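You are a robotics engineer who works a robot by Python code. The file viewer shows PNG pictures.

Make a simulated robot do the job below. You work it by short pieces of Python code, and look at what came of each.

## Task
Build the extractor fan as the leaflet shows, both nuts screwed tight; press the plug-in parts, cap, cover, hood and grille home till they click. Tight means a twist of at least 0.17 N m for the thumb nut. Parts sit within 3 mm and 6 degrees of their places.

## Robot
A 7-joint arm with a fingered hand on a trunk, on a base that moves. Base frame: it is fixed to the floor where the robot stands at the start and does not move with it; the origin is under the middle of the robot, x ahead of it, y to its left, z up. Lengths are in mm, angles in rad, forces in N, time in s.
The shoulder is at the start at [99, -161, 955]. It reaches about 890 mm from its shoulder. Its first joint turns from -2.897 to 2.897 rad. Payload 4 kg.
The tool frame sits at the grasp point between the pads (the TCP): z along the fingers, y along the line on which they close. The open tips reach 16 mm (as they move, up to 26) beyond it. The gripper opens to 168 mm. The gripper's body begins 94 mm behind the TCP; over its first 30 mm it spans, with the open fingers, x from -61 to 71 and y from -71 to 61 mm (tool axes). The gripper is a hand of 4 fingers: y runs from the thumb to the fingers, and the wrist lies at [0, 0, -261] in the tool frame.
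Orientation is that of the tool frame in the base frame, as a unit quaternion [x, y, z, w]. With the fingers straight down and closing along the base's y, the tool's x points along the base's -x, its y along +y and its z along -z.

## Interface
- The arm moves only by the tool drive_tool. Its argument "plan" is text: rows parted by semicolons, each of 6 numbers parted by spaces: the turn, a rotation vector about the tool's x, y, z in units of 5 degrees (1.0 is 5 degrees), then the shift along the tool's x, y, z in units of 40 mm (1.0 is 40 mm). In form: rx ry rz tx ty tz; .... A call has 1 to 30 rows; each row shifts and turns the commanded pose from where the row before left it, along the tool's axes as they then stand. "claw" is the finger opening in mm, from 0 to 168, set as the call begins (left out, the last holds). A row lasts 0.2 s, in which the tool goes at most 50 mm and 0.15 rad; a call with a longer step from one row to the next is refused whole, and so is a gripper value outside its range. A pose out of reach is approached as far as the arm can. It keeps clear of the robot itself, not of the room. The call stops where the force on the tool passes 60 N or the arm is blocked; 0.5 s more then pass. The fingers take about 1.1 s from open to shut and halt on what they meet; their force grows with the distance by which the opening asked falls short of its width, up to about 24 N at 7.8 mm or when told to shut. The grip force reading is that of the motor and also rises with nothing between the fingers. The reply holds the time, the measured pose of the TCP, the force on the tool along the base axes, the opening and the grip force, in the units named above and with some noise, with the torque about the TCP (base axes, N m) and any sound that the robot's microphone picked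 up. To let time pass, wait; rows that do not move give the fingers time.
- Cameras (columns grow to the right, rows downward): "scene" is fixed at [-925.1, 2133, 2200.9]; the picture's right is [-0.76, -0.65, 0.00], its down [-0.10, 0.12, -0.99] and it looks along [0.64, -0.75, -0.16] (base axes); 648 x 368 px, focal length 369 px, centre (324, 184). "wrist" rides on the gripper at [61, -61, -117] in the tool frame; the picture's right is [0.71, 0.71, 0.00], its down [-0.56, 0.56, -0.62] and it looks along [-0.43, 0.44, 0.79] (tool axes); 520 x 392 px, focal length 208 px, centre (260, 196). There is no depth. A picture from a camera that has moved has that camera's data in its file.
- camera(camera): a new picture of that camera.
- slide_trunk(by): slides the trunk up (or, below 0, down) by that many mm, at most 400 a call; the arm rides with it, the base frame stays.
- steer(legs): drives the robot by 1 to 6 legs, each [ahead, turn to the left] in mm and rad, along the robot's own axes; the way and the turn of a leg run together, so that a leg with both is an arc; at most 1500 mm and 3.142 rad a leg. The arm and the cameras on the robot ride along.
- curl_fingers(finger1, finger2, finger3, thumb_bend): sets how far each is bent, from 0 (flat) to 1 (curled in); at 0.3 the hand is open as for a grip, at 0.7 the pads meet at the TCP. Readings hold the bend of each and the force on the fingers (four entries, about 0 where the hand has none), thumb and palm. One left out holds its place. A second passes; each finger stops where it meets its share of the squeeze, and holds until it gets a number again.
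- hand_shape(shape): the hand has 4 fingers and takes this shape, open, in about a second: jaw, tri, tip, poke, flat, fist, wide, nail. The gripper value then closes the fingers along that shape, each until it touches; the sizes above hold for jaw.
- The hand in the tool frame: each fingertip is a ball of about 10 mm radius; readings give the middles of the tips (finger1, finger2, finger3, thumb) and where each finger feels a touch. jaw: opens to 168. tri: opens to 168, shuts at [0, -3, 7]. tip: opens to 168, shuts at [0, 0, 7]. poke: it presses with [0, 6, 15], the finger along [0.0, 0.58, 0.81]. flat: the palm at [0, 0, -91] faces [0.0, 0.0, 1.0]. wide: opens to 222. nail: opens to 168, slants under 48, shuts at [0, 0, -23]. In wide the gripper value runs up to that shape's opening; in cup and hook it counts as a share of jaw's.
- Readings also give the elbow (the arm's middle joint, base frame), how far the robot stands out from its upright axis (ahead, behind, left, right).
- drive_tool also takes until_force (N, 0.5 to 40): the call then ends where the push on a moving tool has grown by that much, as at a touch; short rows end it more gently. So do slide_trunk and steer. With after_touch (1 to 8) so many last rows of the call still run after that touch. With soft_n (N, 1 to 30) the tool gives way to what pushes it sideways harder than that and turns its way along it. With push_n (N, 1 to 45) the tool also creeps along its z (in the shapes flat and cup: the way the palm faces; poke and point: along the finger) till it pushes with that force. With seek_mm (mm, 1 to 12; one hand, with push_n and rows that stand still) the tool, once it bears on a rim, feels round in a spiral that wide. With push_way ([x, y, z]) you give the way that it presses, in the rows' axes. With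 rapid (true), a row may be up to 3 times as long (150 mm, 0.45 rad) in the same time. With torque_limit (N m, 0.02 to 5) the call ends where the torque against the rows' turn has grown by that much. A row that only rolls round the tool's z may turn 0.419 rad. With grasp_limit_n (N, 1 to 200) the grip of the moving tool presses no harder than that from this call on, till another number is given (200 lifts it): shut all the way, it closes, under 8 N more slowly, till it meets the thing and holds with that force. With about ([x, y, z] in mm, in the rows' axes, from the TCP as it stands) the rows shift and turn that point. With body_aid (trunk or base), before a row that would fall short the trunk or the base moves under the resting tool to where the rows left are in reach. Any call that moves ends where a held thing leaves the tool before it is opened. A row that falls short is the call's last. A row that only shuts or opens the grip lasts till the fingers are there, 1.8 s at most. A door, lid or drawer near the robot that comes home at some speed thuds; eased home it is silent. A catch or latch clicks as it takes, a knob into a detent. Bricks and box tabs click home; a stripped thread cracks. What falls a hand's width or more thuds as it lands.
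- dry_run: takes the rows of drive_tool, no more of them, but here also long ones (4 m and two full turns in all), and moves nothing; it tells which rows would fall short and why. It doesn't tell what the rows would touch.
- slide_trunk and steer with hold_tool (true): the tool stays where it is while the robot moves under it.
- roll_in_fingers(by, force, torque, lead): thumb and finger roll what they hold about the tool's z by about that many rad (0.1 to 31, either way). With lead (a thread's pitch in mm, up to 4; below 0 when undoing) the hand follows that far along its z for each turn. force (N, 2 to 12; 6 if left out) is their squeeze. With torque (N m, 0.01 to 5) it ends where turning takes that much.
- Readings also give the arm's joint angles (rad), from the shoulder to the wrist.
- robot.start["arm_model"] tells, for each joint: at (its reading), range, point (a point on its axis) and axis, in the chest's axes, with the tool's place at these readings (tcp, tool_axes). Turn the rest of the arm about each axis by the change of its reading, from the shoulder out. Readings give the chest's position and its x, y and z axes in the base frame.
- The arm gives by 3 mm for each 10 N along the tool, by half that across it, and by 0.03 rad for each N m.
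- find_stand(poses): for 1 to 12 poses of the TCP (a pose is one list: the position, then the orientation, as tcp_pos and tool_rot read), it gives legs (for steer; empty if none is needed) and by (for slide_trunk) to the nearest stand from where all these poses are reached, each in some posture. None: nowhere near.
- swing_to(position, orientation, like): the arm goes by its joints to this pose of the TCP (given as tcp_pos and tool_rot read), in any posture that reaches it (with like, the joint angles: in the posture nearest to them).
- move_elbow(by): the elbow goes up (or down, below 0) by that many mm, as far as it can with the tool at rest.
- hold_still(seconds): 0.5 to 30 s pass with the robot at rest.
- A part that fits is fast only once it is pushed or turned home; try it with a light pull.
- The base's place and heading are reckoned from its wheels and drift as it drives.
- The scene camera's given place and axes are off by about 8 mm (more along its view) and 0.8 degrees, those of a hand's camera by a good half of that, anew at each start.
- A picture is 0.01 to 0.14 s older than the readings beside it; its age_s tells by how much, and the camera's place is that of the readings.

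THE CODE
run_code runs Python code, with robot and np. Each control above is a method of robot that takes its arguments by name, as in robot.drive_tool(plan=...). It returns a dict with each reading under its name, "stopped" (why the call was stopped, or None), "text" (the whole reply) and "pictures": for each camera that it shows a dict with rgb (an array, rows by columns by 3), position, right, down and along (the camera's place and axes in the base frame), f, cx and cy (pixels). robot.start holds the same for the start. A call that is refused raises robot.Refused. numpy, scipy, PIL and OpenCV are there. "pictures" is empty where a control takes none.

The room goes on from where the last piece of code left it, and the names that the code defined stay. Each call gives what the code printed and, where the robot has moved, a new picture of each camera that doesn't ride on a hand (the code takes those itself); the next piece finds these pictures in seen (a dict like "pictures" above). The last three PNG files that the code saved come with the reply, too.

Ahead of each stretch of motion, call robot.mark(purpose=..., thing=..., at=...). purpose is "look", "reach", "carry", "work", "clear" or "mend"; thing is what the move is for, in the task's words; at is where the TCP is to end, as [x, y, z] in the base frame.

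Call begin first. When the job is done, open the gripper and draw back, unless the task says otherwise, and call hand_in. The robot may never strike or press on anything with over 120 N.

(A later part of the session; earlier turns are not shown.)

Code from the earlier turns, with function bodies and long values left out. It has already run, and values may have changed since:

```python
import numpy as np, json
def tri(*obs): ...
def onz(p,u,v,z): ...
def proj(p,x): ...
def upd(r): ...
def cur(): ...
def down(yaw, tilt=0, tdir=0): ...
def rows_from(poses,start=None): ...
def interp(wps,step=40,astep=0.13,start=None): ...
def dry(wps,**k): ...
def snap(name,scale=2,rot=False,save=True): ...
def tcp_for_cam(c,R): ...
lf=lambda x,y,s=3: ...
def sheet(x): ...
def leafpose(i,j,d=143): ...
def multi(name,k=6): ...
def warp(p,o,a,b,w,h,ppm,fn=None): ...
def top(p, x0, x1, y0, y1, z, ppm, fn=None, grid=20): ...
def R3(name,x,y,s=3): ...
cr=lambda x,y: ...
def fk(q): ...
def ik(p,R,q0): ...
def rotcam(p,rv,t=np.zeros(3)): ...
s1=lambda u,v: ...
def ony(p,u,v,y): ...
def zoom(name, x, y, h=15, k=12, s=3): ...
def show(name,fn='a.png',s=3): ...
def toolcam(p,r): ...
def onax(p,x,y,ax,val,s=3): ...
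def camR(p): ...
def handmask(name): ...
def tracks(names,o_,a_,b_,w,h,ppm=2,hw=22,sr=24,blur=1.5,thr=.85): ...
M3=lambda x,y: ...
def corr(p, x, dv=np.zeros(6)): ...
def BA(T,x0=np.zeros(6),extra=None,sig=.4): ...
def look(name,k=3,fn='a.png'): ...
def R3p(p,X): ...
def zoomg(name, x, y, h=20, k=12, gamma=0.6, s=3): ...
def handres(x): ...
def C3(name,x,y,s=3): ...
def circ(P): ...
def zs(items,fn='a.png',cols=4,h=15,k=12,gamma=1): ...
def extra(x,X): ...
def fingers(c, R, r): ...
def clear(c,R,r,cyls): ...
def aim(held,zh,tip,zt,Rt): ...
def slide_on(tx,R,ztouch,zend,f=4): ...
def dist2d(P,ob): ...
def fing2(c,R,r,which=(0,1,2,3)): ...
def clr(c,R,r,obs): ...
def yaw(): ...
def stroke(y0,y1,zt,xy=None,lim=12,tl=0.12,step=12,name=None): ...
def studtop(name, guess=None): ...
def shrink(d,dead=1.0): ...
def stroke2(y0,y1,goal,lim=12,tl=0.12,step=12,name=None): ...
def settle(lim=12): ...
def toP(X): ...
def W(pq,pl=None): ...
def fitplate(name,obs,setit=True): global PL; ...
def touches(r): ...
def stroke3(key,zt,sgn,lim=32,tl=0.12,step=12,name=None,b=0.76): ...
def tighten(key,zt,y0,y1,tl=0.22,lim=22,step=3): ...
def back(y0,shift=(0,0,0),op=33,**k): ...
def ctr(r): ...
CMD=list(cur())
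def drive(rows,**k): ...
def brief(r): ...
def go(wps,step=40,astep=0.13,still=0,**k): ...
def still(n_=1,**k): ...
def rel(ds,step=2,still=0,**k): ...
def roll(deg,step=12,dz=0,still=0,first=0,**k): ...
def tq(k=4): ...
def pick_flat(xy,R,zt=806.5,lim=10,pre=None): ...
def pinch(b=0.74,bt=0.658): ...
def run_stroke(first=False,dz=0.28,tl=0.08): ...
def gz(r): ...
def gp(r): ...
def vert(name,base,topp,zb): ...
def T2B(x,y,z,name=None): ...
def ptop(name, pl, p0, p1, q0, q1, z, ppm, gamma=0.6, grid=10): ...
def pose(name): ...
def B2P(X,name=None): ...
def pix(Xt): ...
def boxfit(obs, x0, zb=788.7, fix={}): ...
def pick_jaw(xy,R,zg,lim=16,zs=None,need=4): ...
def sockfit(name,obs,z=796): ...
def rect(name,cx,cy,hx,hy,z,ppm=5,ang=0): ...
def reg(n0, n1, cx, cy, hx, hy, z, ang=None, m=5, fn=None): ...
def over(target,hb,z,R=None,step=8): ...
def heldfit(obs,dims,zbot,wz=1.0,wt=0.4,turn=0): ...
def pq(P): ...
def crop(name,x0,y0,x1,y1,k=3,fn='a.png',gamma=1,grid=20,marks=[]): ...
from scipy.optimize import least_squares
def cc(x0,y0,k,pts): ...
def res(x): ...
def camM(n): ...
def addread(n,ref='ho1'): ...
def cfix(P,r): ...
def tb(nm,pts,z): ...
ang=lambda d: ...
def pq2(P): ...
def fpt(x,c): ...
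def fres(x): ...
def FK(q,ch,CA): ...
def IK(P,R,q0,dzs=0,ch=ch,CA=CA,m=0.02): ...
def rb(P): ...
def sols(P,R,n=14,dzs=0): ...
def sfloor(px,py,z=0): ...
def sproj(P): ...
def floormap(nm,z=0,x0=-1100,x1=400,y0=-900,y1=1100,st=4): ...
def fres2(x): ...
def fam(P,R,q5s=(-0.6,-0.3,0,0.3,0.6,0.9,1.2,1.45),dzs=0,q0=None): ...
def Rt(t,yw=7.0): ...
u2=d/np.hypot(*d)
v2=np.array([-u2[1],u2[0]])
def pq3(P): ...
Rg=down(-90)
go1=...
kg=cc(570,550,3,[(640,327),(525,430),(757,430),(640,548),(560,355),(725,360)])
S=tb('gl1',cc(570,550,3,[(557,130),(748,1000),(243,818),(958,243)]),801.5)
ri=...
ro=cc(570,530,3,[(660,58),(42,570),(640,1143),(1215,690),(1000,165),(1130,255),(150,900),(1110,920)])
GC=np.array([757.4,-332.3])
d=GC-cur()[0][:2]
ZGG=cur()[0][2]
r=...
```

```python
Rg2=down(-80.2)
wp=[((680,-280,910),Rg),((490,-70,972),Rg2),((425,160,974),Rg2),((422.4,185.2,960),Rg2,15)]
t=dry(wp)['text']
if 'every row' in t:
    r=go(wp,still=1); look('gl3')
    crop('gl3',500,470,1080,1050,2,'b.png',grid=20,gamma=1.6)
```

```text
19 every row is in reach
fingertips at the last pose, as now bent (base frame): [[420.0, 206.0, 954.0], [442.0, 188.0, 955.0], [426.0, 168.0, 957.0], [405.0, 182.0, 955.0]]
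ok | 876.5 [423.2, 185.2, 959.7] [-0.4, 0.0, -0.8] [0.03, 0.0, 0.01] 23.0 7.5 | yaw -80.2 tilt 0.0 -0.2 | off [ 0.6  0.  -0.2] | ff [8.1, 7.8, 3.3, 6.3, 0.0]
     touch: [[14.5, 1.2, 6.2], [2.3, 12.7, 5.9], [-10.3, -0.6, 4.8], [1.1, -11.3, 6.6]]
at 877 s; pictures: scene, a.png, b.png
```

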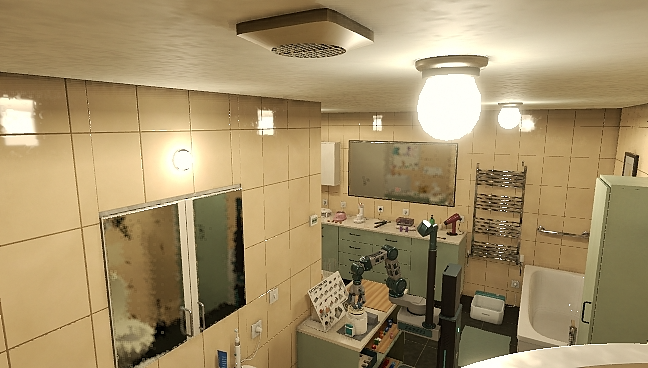

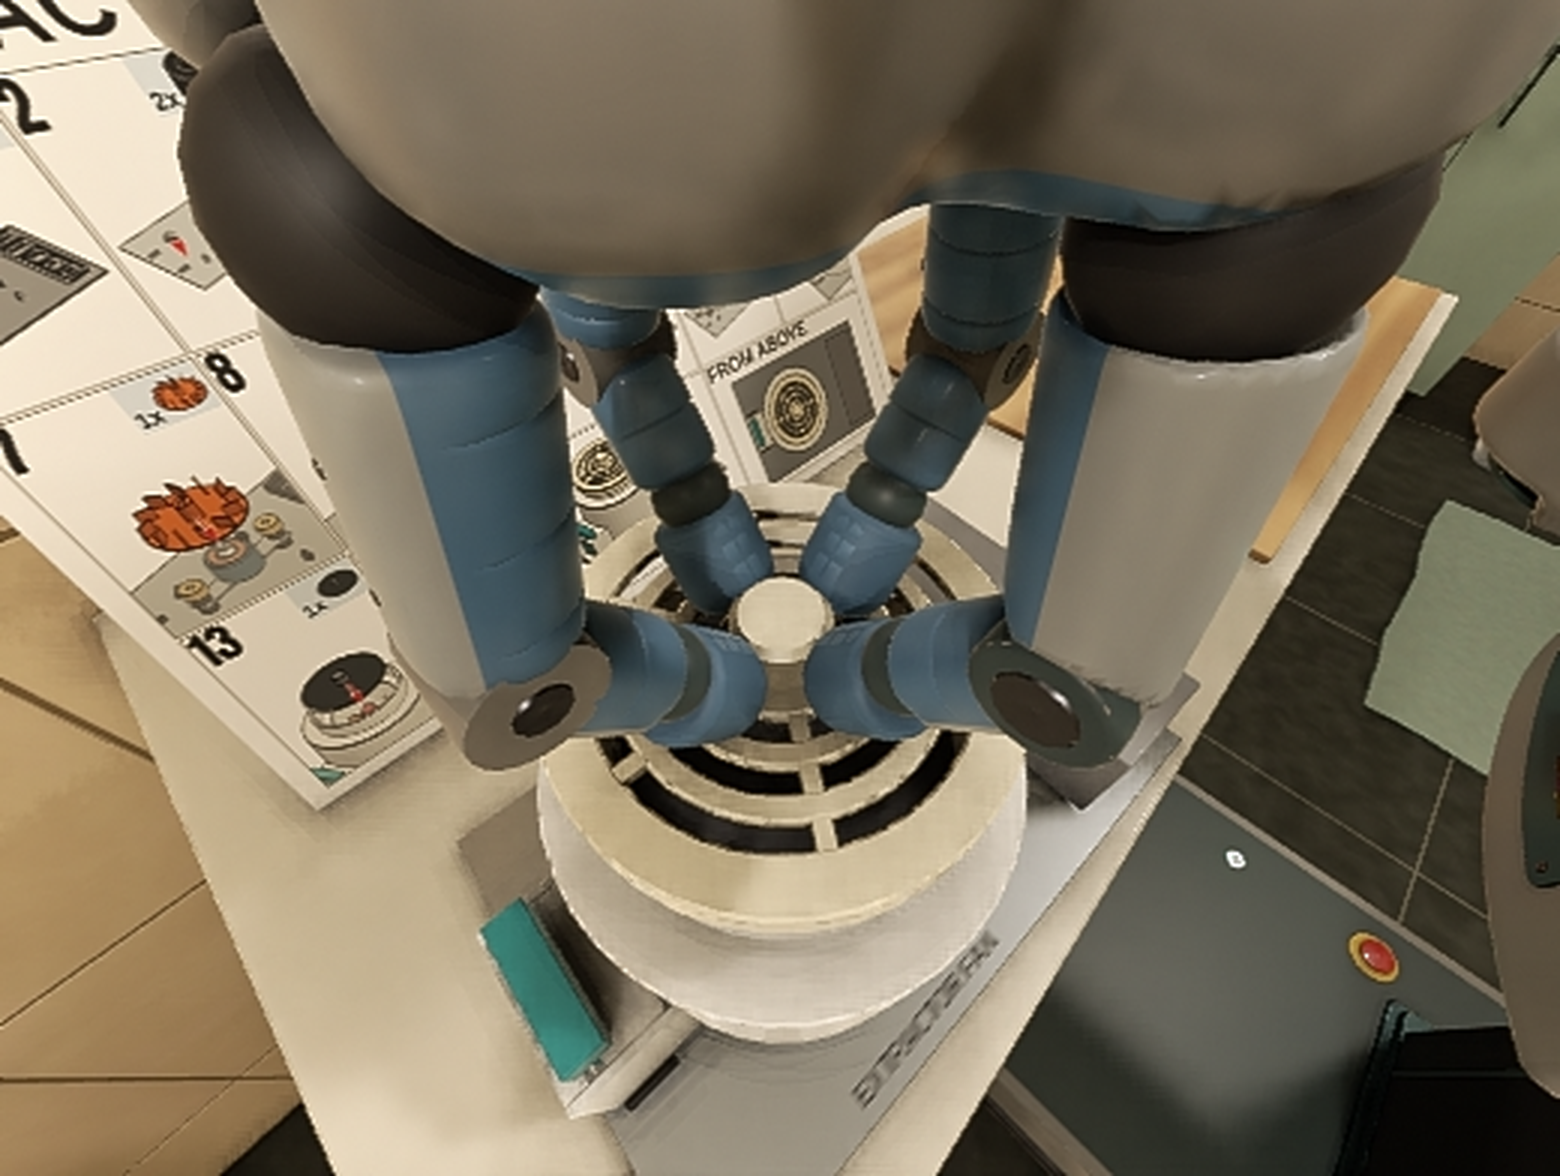

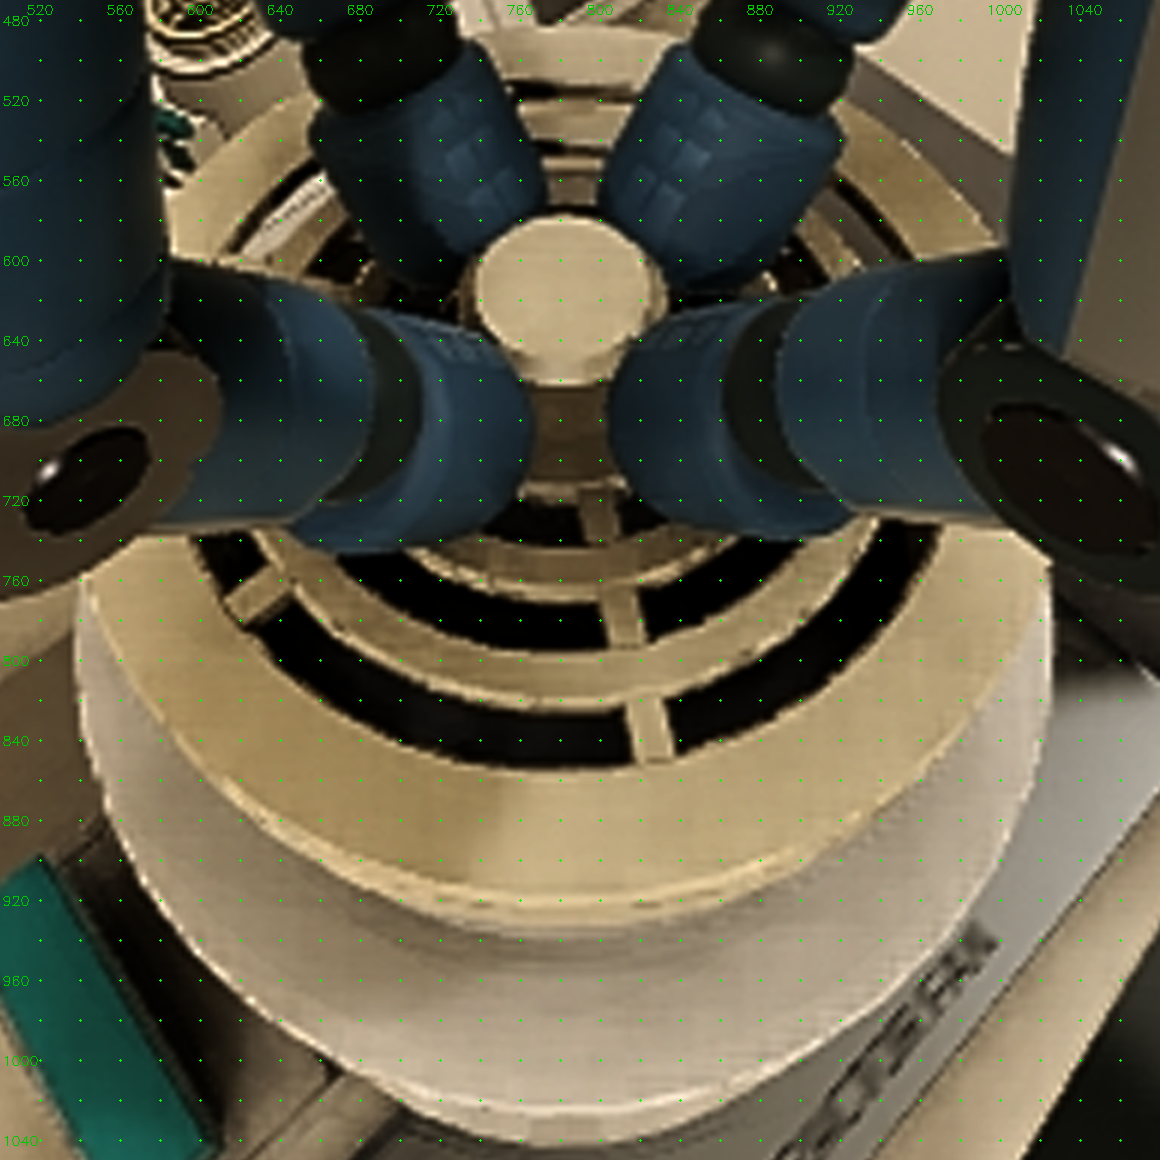

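```python
c_,R_=cur(); dz=c_[2]-ZGG
g3=cc(500,470,2,[(565,22),(290,105),(185,190),(870,120),(995,235),(88,590),(200,760),(400,878),(565,902),(790,862),(950,745),(1040,600)])
g3i=cc(500,470,2,[(565,770),(400,738),(290,665),(190,545),(760,730),(880,640),(940,540),(225,255),(915,255),(565,85)])
for z in (800.5,801.5,802.5): print(z,circ(tb('gl3',g3,z+dz)),circ(tb('gl3',g3i,z+dz)))
print('knob',circ(tb('gl3',cc(500,470,2,[(565,213),(470,295),(664,295),(565,386)]),816.5+dz)))
sh3=cc(500,470,2,[(75,650),(110,820),(250,1003),(450,1098),(565,1113),(720,1095),(920,965),(1030,790),(1055,640)])
a=tb('gl3',sh3,891); print('shoulder',circ(a), np.round(least_squares(lambda c:np.hypot(a[:,0]-c[0],a[:,1]-c[1])-75.5,[422,185]).x,1))
S=tb('gl3',cc(500,470,2,[(655,760),(232,615)]),801.5+dz); c0=circ(tb('gl3',g3i,801.5+dz))[0][:2]; print([ang(p-c0) for p in S], c_)
```

```text
800.5 (array([423.5, 185.9,  61.4]), np.float64(1.2)) (array([423.5, 186. ,  49.3]), np.float64(0.6))
801.5 (array([423. , 186.2,  60.9]), np.float64(1.2)) (array([423. , 186.3,  48.9]), np.float64(0.6))
802.5 (array([422.5, 186.6,  60.5]), np.float64(1.2)) (array([422.5, 186.7,  48.5]), np.float64(0.6))
knob (array([422.9, 186.6,  11.7]), np.float64(0.5))
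shoulder (array([423.2, 186.7,  75.2]), np.float64(0.5)) [423.5 186.5]
[np.float64(155.54), np.float64(96.59)] [423.2 185.2 959.7]
at 877 s; pictures: none, as the robot has not moved
```

```python
robot.mark(purpose='work',thing='grille',at=[423.4,185.4,935.5])
r=rel([(0.2,0.2,-9,4),(0,0,-20,1.4)],until_force=9)
look('gl4')
```

```text
stopped in row 18: the force on the tool changed by as much as was asked | 880.8 [421.1, 186.0, 936.9] [-1.7, 0.5, 2.0] [0.02, 0.02, 0.01] 22.4 10.6 | yaw -80.2 tilt 0.1 -0.2 | off [-1.8  0.6  0.6] | ff [12.4, 10.8, 5.9, 8.9, 0.1]
     touch: [[14.6, 1.1, 6.7], [1.4, 12.0, 5.8], [-9.9, -0.3, 5.3], [1.3, -10.8, 5.6]] | heard: snap
at 881 s; pictures: scene, a.png
```

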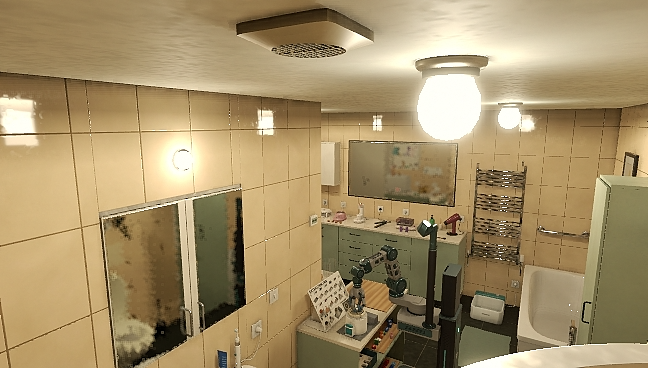

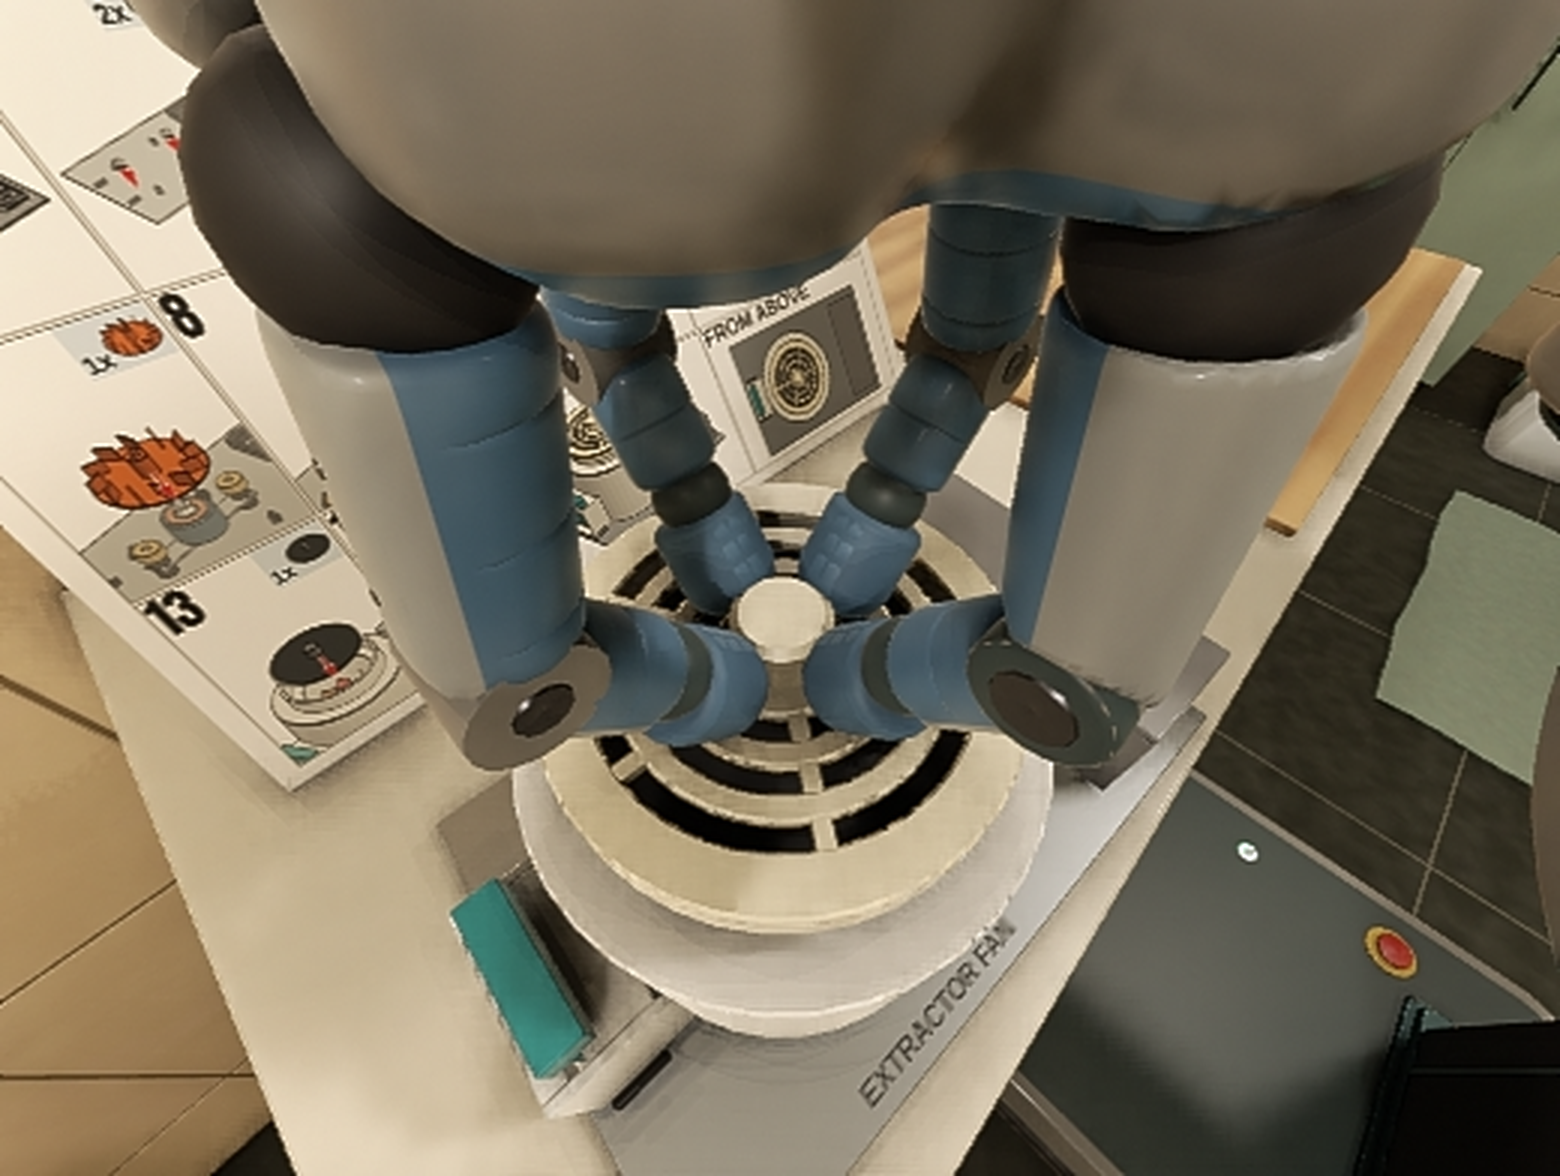

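```python
r=rel([(-0.8,0,0.6,1),(0,0,2.4,0.6)],until_force=4)
print(r['wrist_force'])
```

```text
stopped in row 5: the force on the tool changed by as much as was asked | 882.3 [421.2, 186.1, 937.2] [0.0, -0.2, -0.7] [0.01, 0.02, -0.01] 22.3 9.5 | yaw -80.2 tilt 0.0 -0.2 | off [-0.9  0.7 -0. ] | ff [9.5, 8.9, 4.2, 7.1, 0.1]
     touch: [[13.8, 1.5, 6.2], [0.8, 12.3, 6.2], [-10.0, 0.5, 4.8], [0.5, -11.1, 6.3]]
[0.0, -0.2, -0.7]
at 882 s; pictures: scene
```

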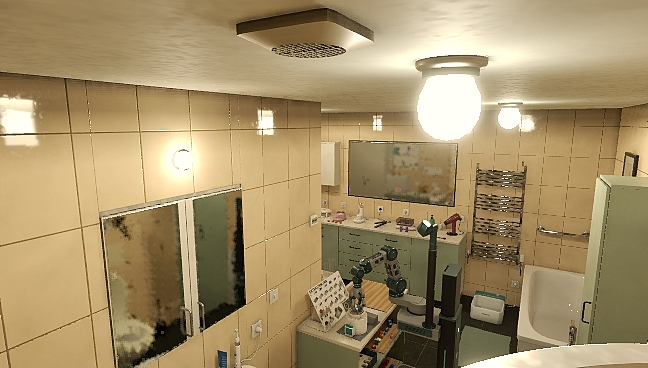

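```python
robot.mark(purpose='clear',thing='grille',at=[335,235,1030])
r=still(2,claw=40)
CMD[0]=cur()[0]
wp=[((421.2,186.1,975),Rg2,20),((335,235,1030),Rg2,30)]
t=dry(wp)['text']
r=go(wp[:1])
look('end1',fn='b.png')
if 'every row' in t:
    r=go(wp[1:],claw=130,still=1)
    look('end2')
```

```text
ok | 883.4 [422.6, 186.8, 937.9] [-0.3, -0.5, 0.4] [-0.02, 0.02, 0.0] 41.4 0.0 | yaw -80.2 tilt 0.0 -0.2 | off [0.5 1.4 0.7] | ff [0.4, 0.0, 0.0, 0.0, 0.0]
     mean force: [0.16, -0.41, 0.15] | touch: [[29.8, -0.5, 18.2], -, -, -]
6 every row is in reach
fingertips at the last pose, as now bent (base frame): [[329.0, 262.0, 1025.0], [363.0, 238.0, 1025.0], [339.0, 206.0, 1025.0], [305.0, 228.0, 1025.0]]
ok | 884.3 [420.7, 183.9, 974.3] [0.0, -0.2, 0.0] [0.0, 0.05, 0.0] 41.7 0.1 | yaw -80.2 tilt 0.1 -0.2 | off [-0.4 -1.5 -0.5] | ff [0.0, 0.0, 0.0, 0.0, 0.0]
ok | 885.7 [334.6, 235.8, 1029.7] [0.3, 0.6, -1.1] [0.02, 0.0, 0.01] 130.2 0.1 | yaw -80.2 tilt 0.0 -0.2 | off [-0.3  0.6 -0.2] | ff [0.1, 0.1, 0.0, 0.1, 0.1]
at 886 s; pictures: scene, b.png, a.png
```

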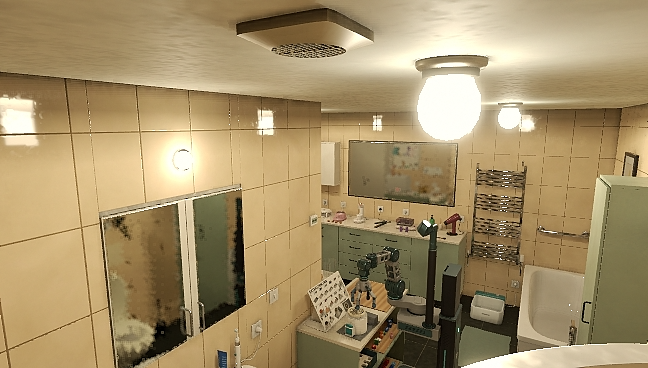

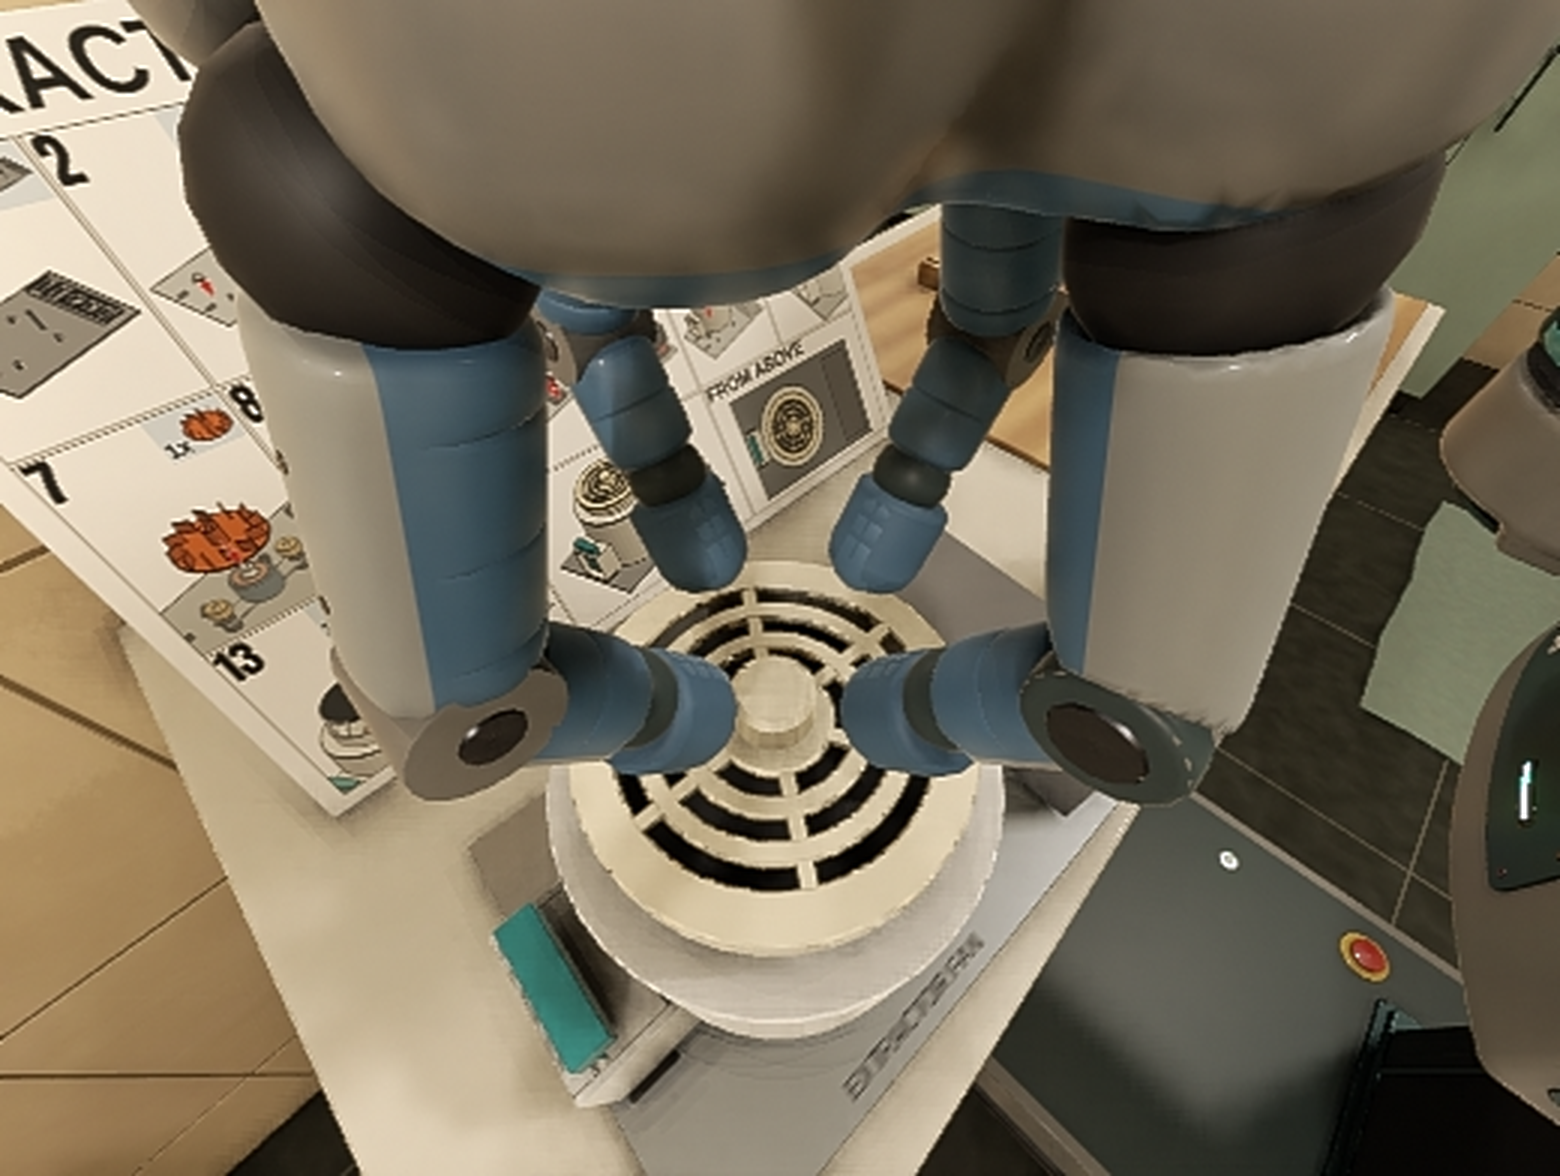

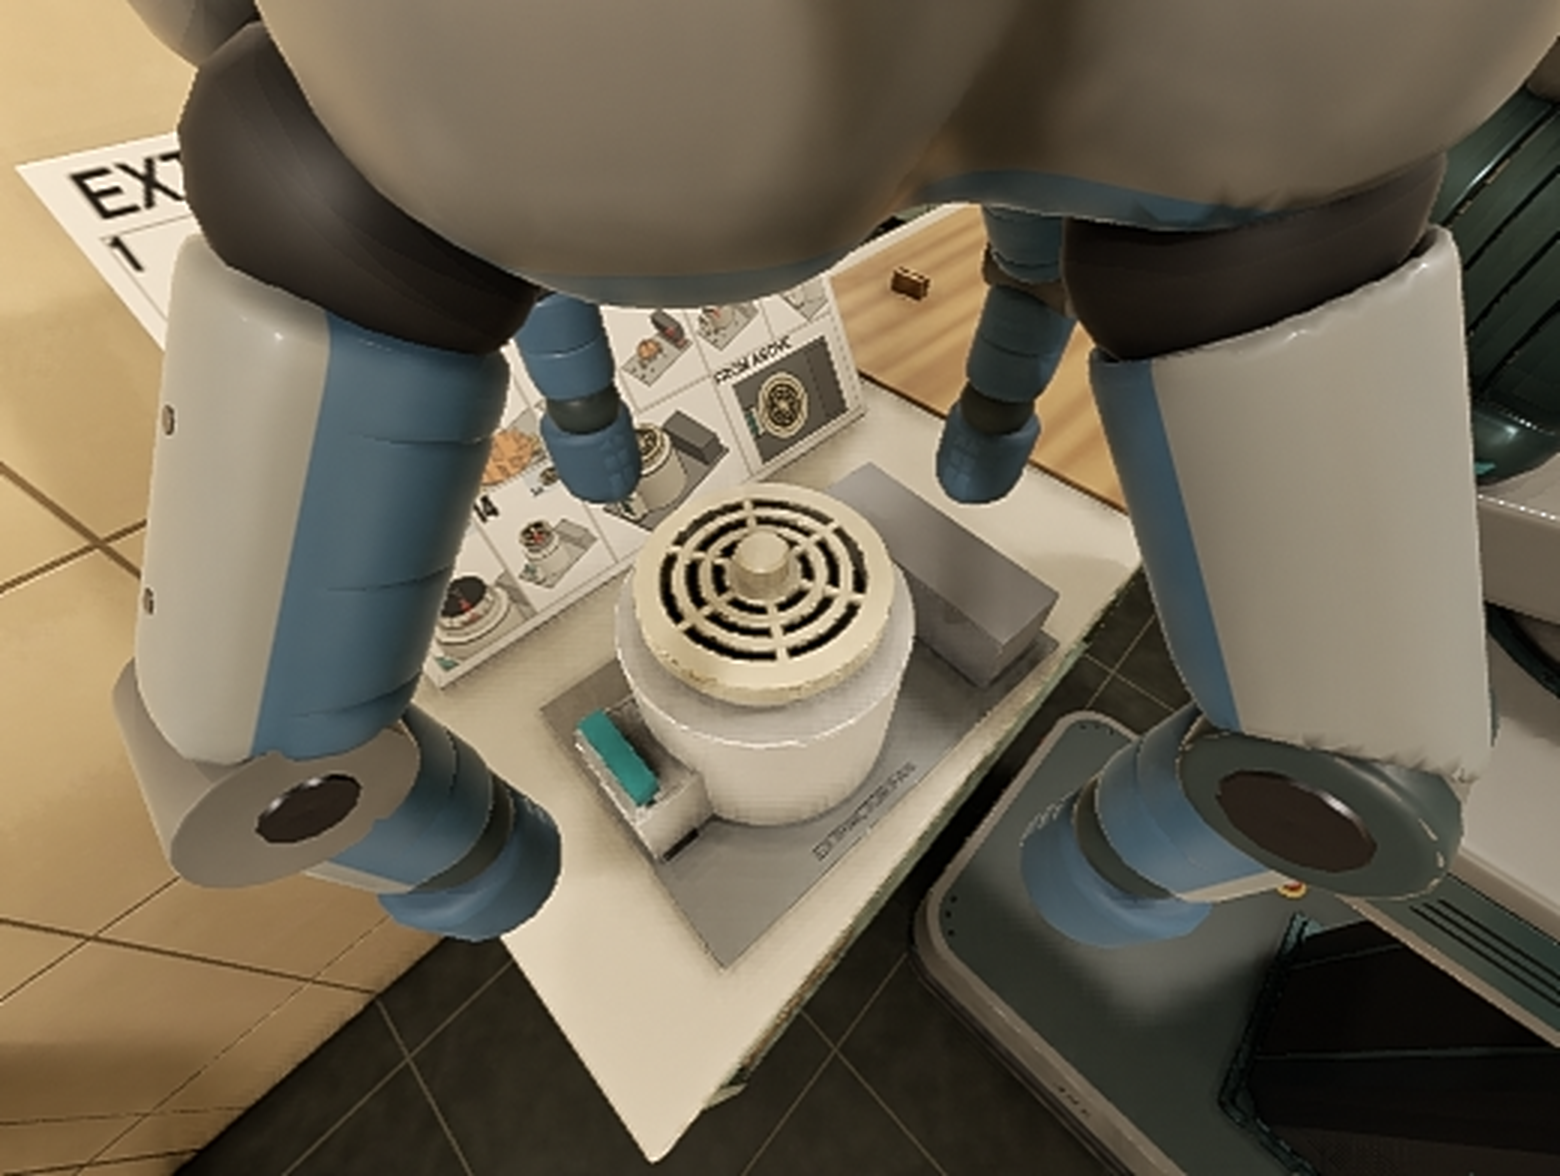

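```python
crop('end2',530,440,1080,980,3,'a.png',grid=50,gamma=1.1)
crop('end1',470,870,720,1120,5,'b.png',grid=10,gamma=1.1)
crop('fl11',640,520,960,900,4,'c.png',grid=20,gamma=1.0)
```

```text
at 886 s; pictures: a.png, b.png, c.png
```

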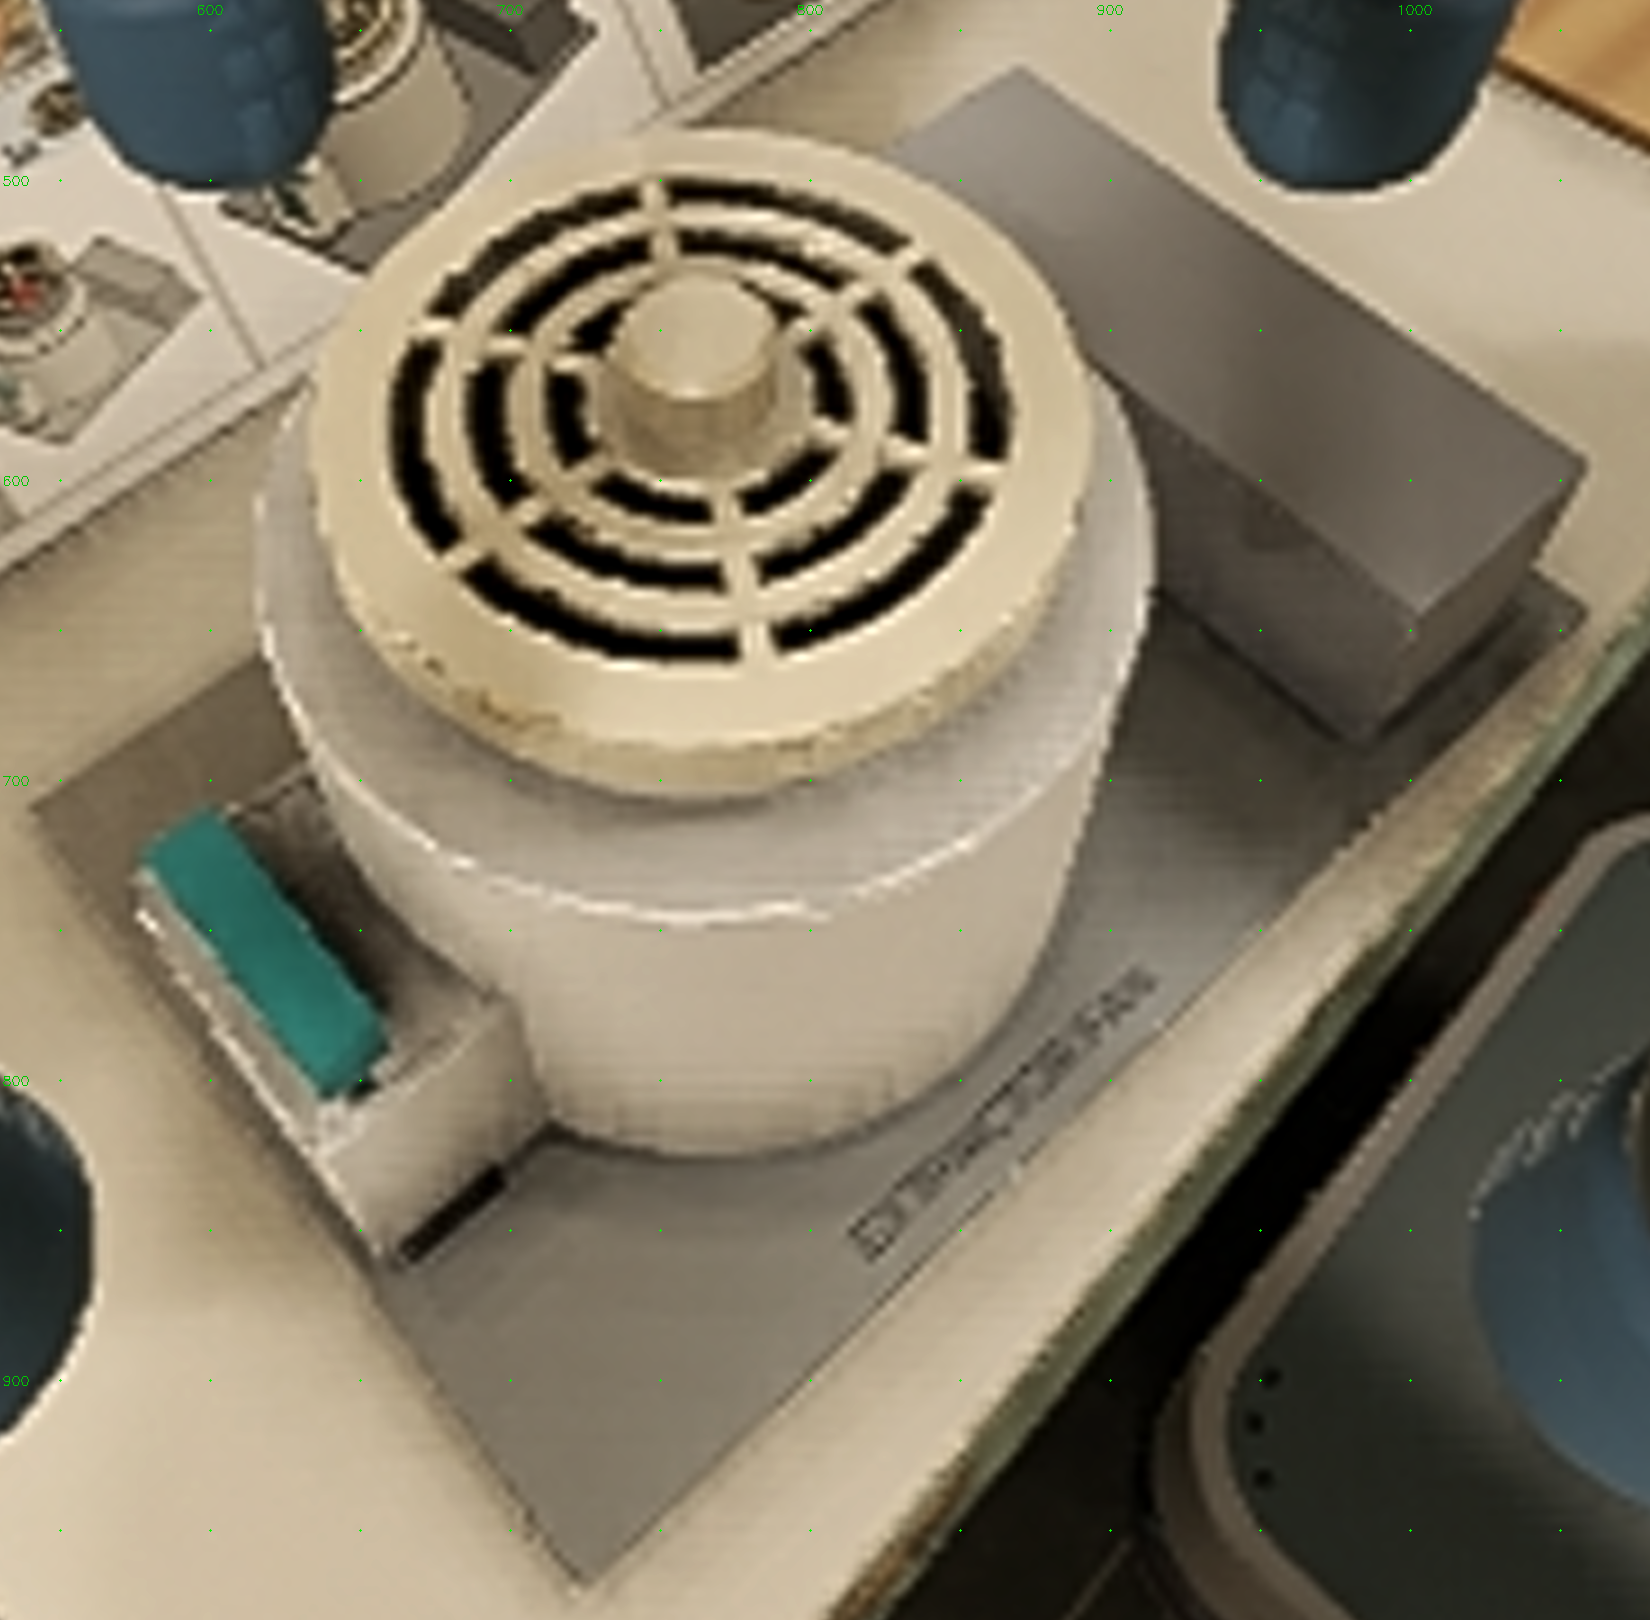

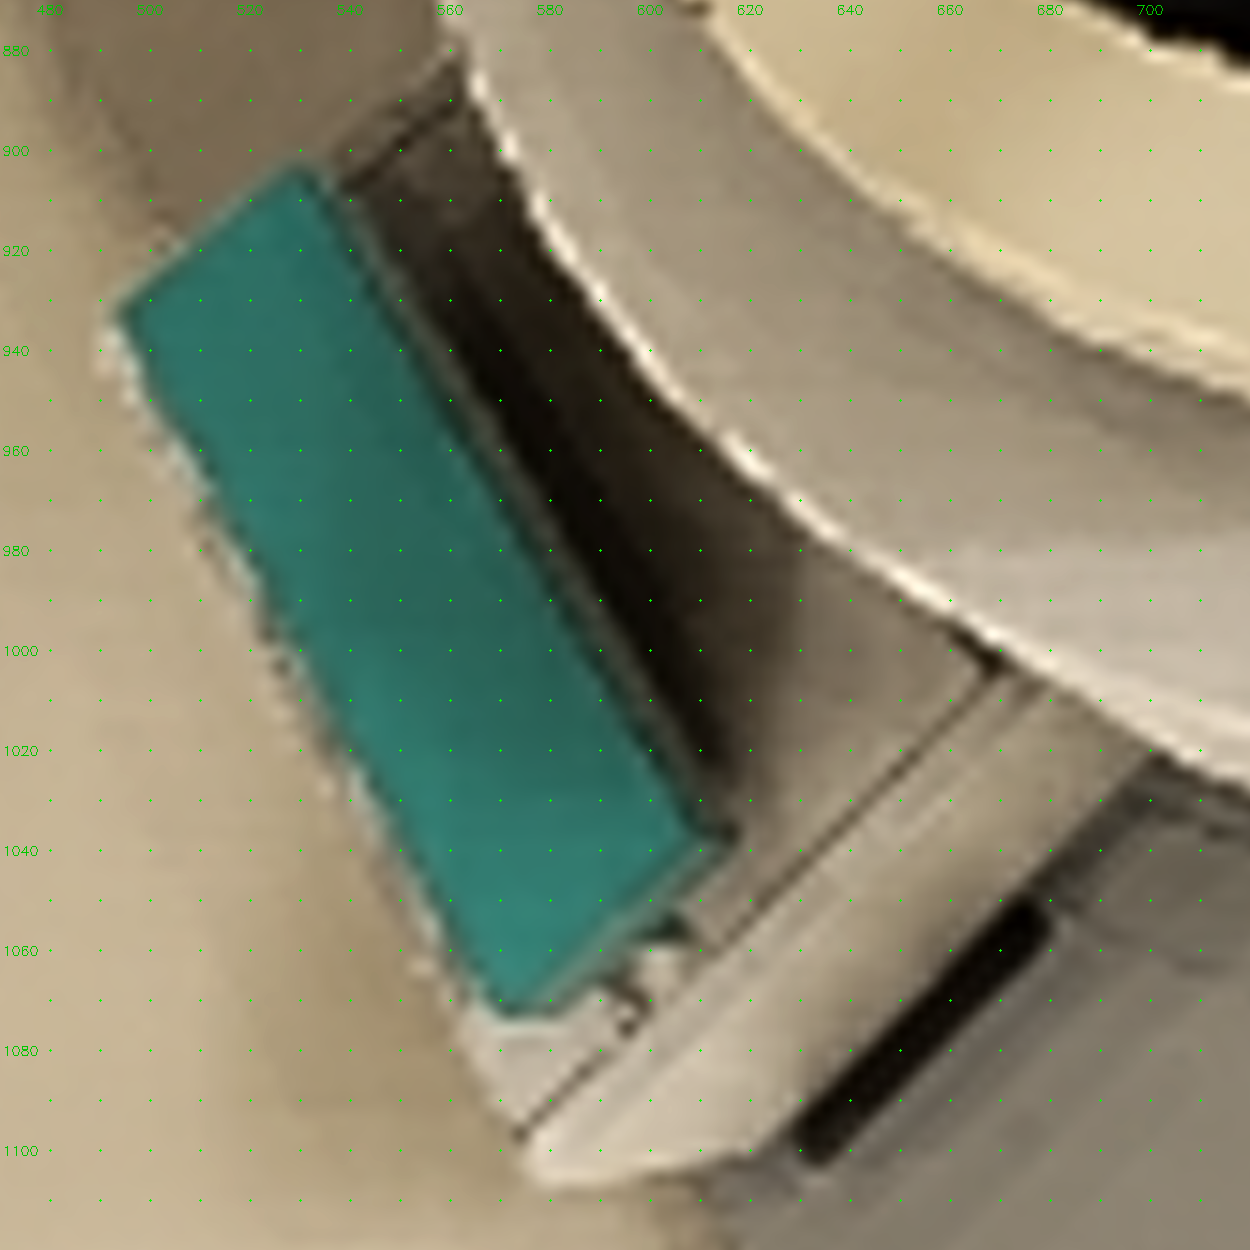

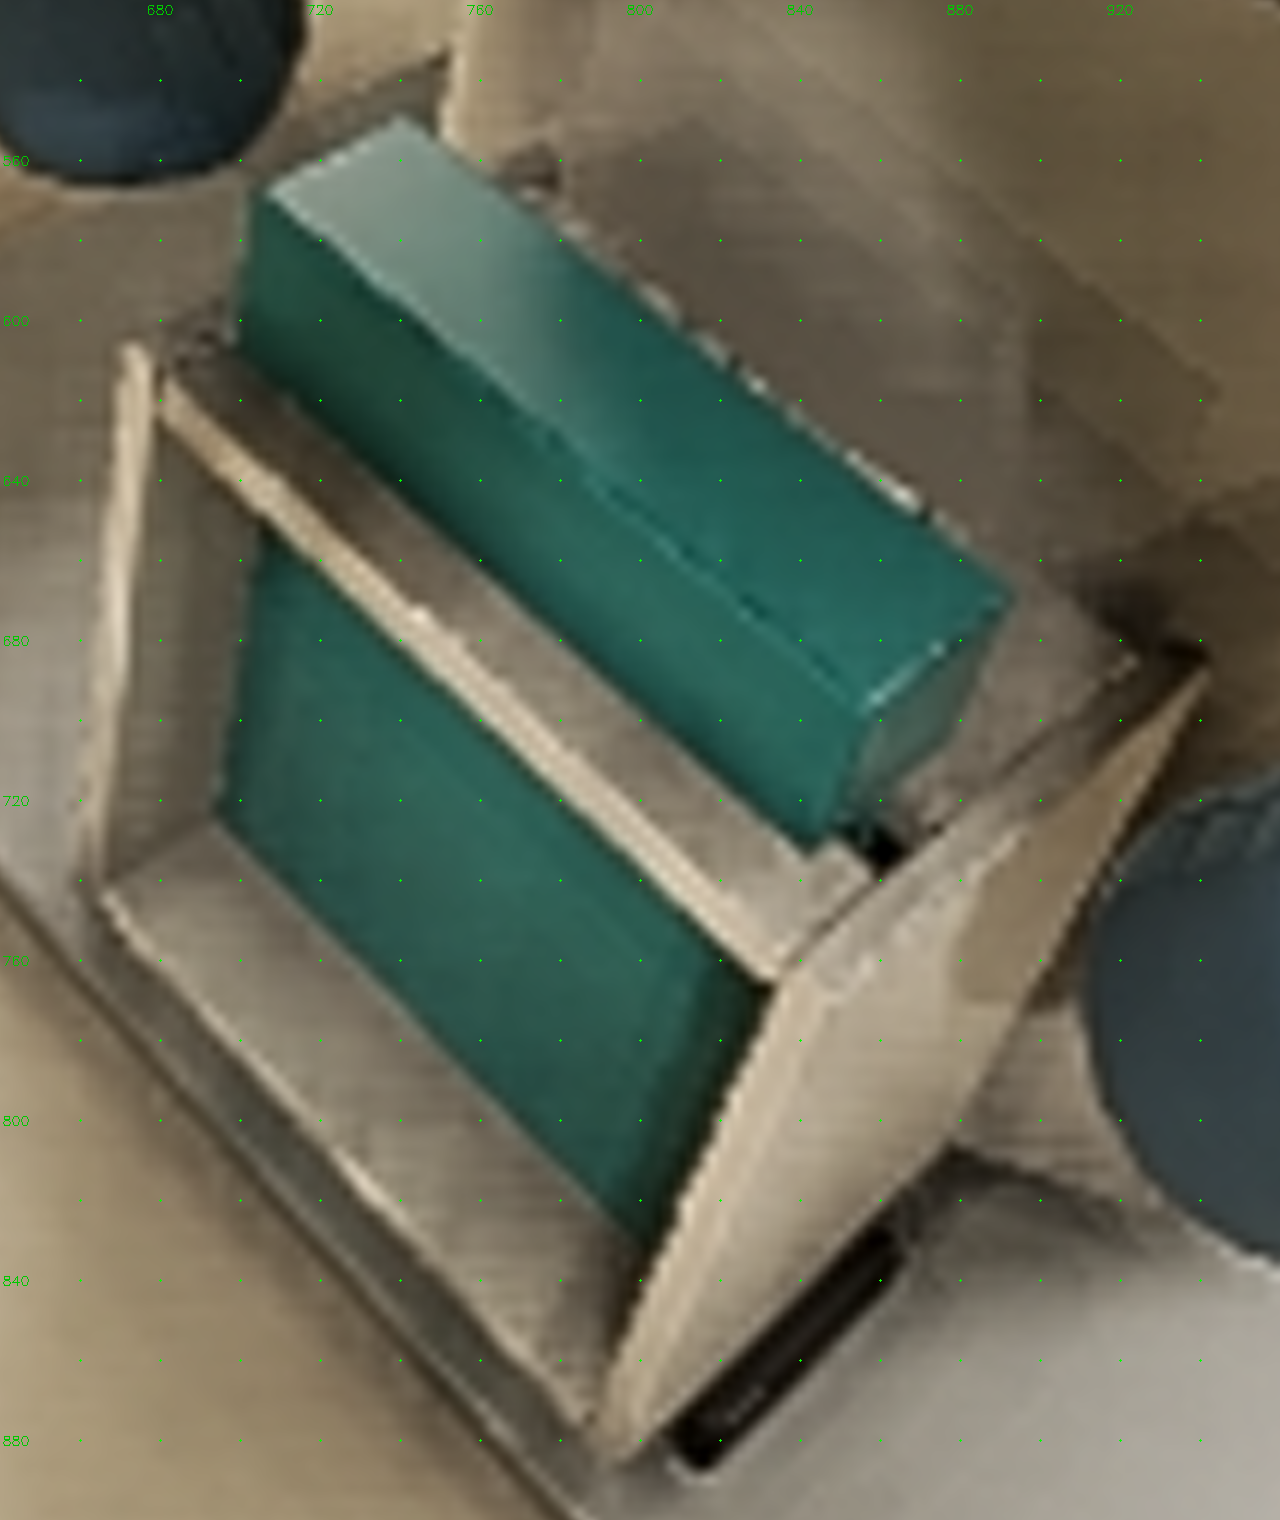

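```python
mo=tb('fl11',cc(640,520,4,[(122,342),(835,1005)]),845); hd_=tb('fl11',cc(640,520,4,[(252,192),(400,116),(1018,597),(862,712)]),858.6); hb=tb('fl11',cc(640,520,4,[(235,345),(812,856)]),845)
m=mo.mean(0); f=lambda P:np.round([(P-m)@u2,(P-m)@v2],1).tolist()
print('mouth',[f(p) for p in mo],'head top',[f(p) for p in hd_],'centre',f(hd_.mean(0)),'head bottom',[f(p) for p in hb])
# cover corner: top and bottom should be on one vertical
print('cover',np.round(tb('end2',cc(530,440,3,[(1418,618)]),835.3),1),np.round(tb('end2',cc(530,440,3,[(1352,745)]),785.5),1))
g=cc(530,440,3,[(700,128),(308,430),(1093,430),(700,745),(420,215),(980,215),(420,650),(990,650)])
s_=cc(530,440,3,[(255,560),(1155,560),(700,922),(430,850),(980,845),(290,720),(1120,710)])
print('grille',circ(tb('end2',g,918.7)),'shoulder',circ(tb('end2',s_,891)))
```

```text
mouth [[31.0, -0.0], [-31.0, 0.0]] head top [[26.4, -5.4], [27.0, -18.4], [-24.0, -19.2], [-23.6, -5.4]] centre [1.5, -12.1] head bottom [[26.6, -5.9], [-23.8, -6.3]]
cover [[353.5  66.7]] [[353.1  67.6]]
grille (array([422.5, 186.6,  61.1]), np.float64(1.1)) shoulder (array([422.3, 186.4,  75.2]), np.float64(0.9))
at 886 s; pictures: none, as the robot has not moved
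```

Request:
hand_in()

```text
Handed in.
```

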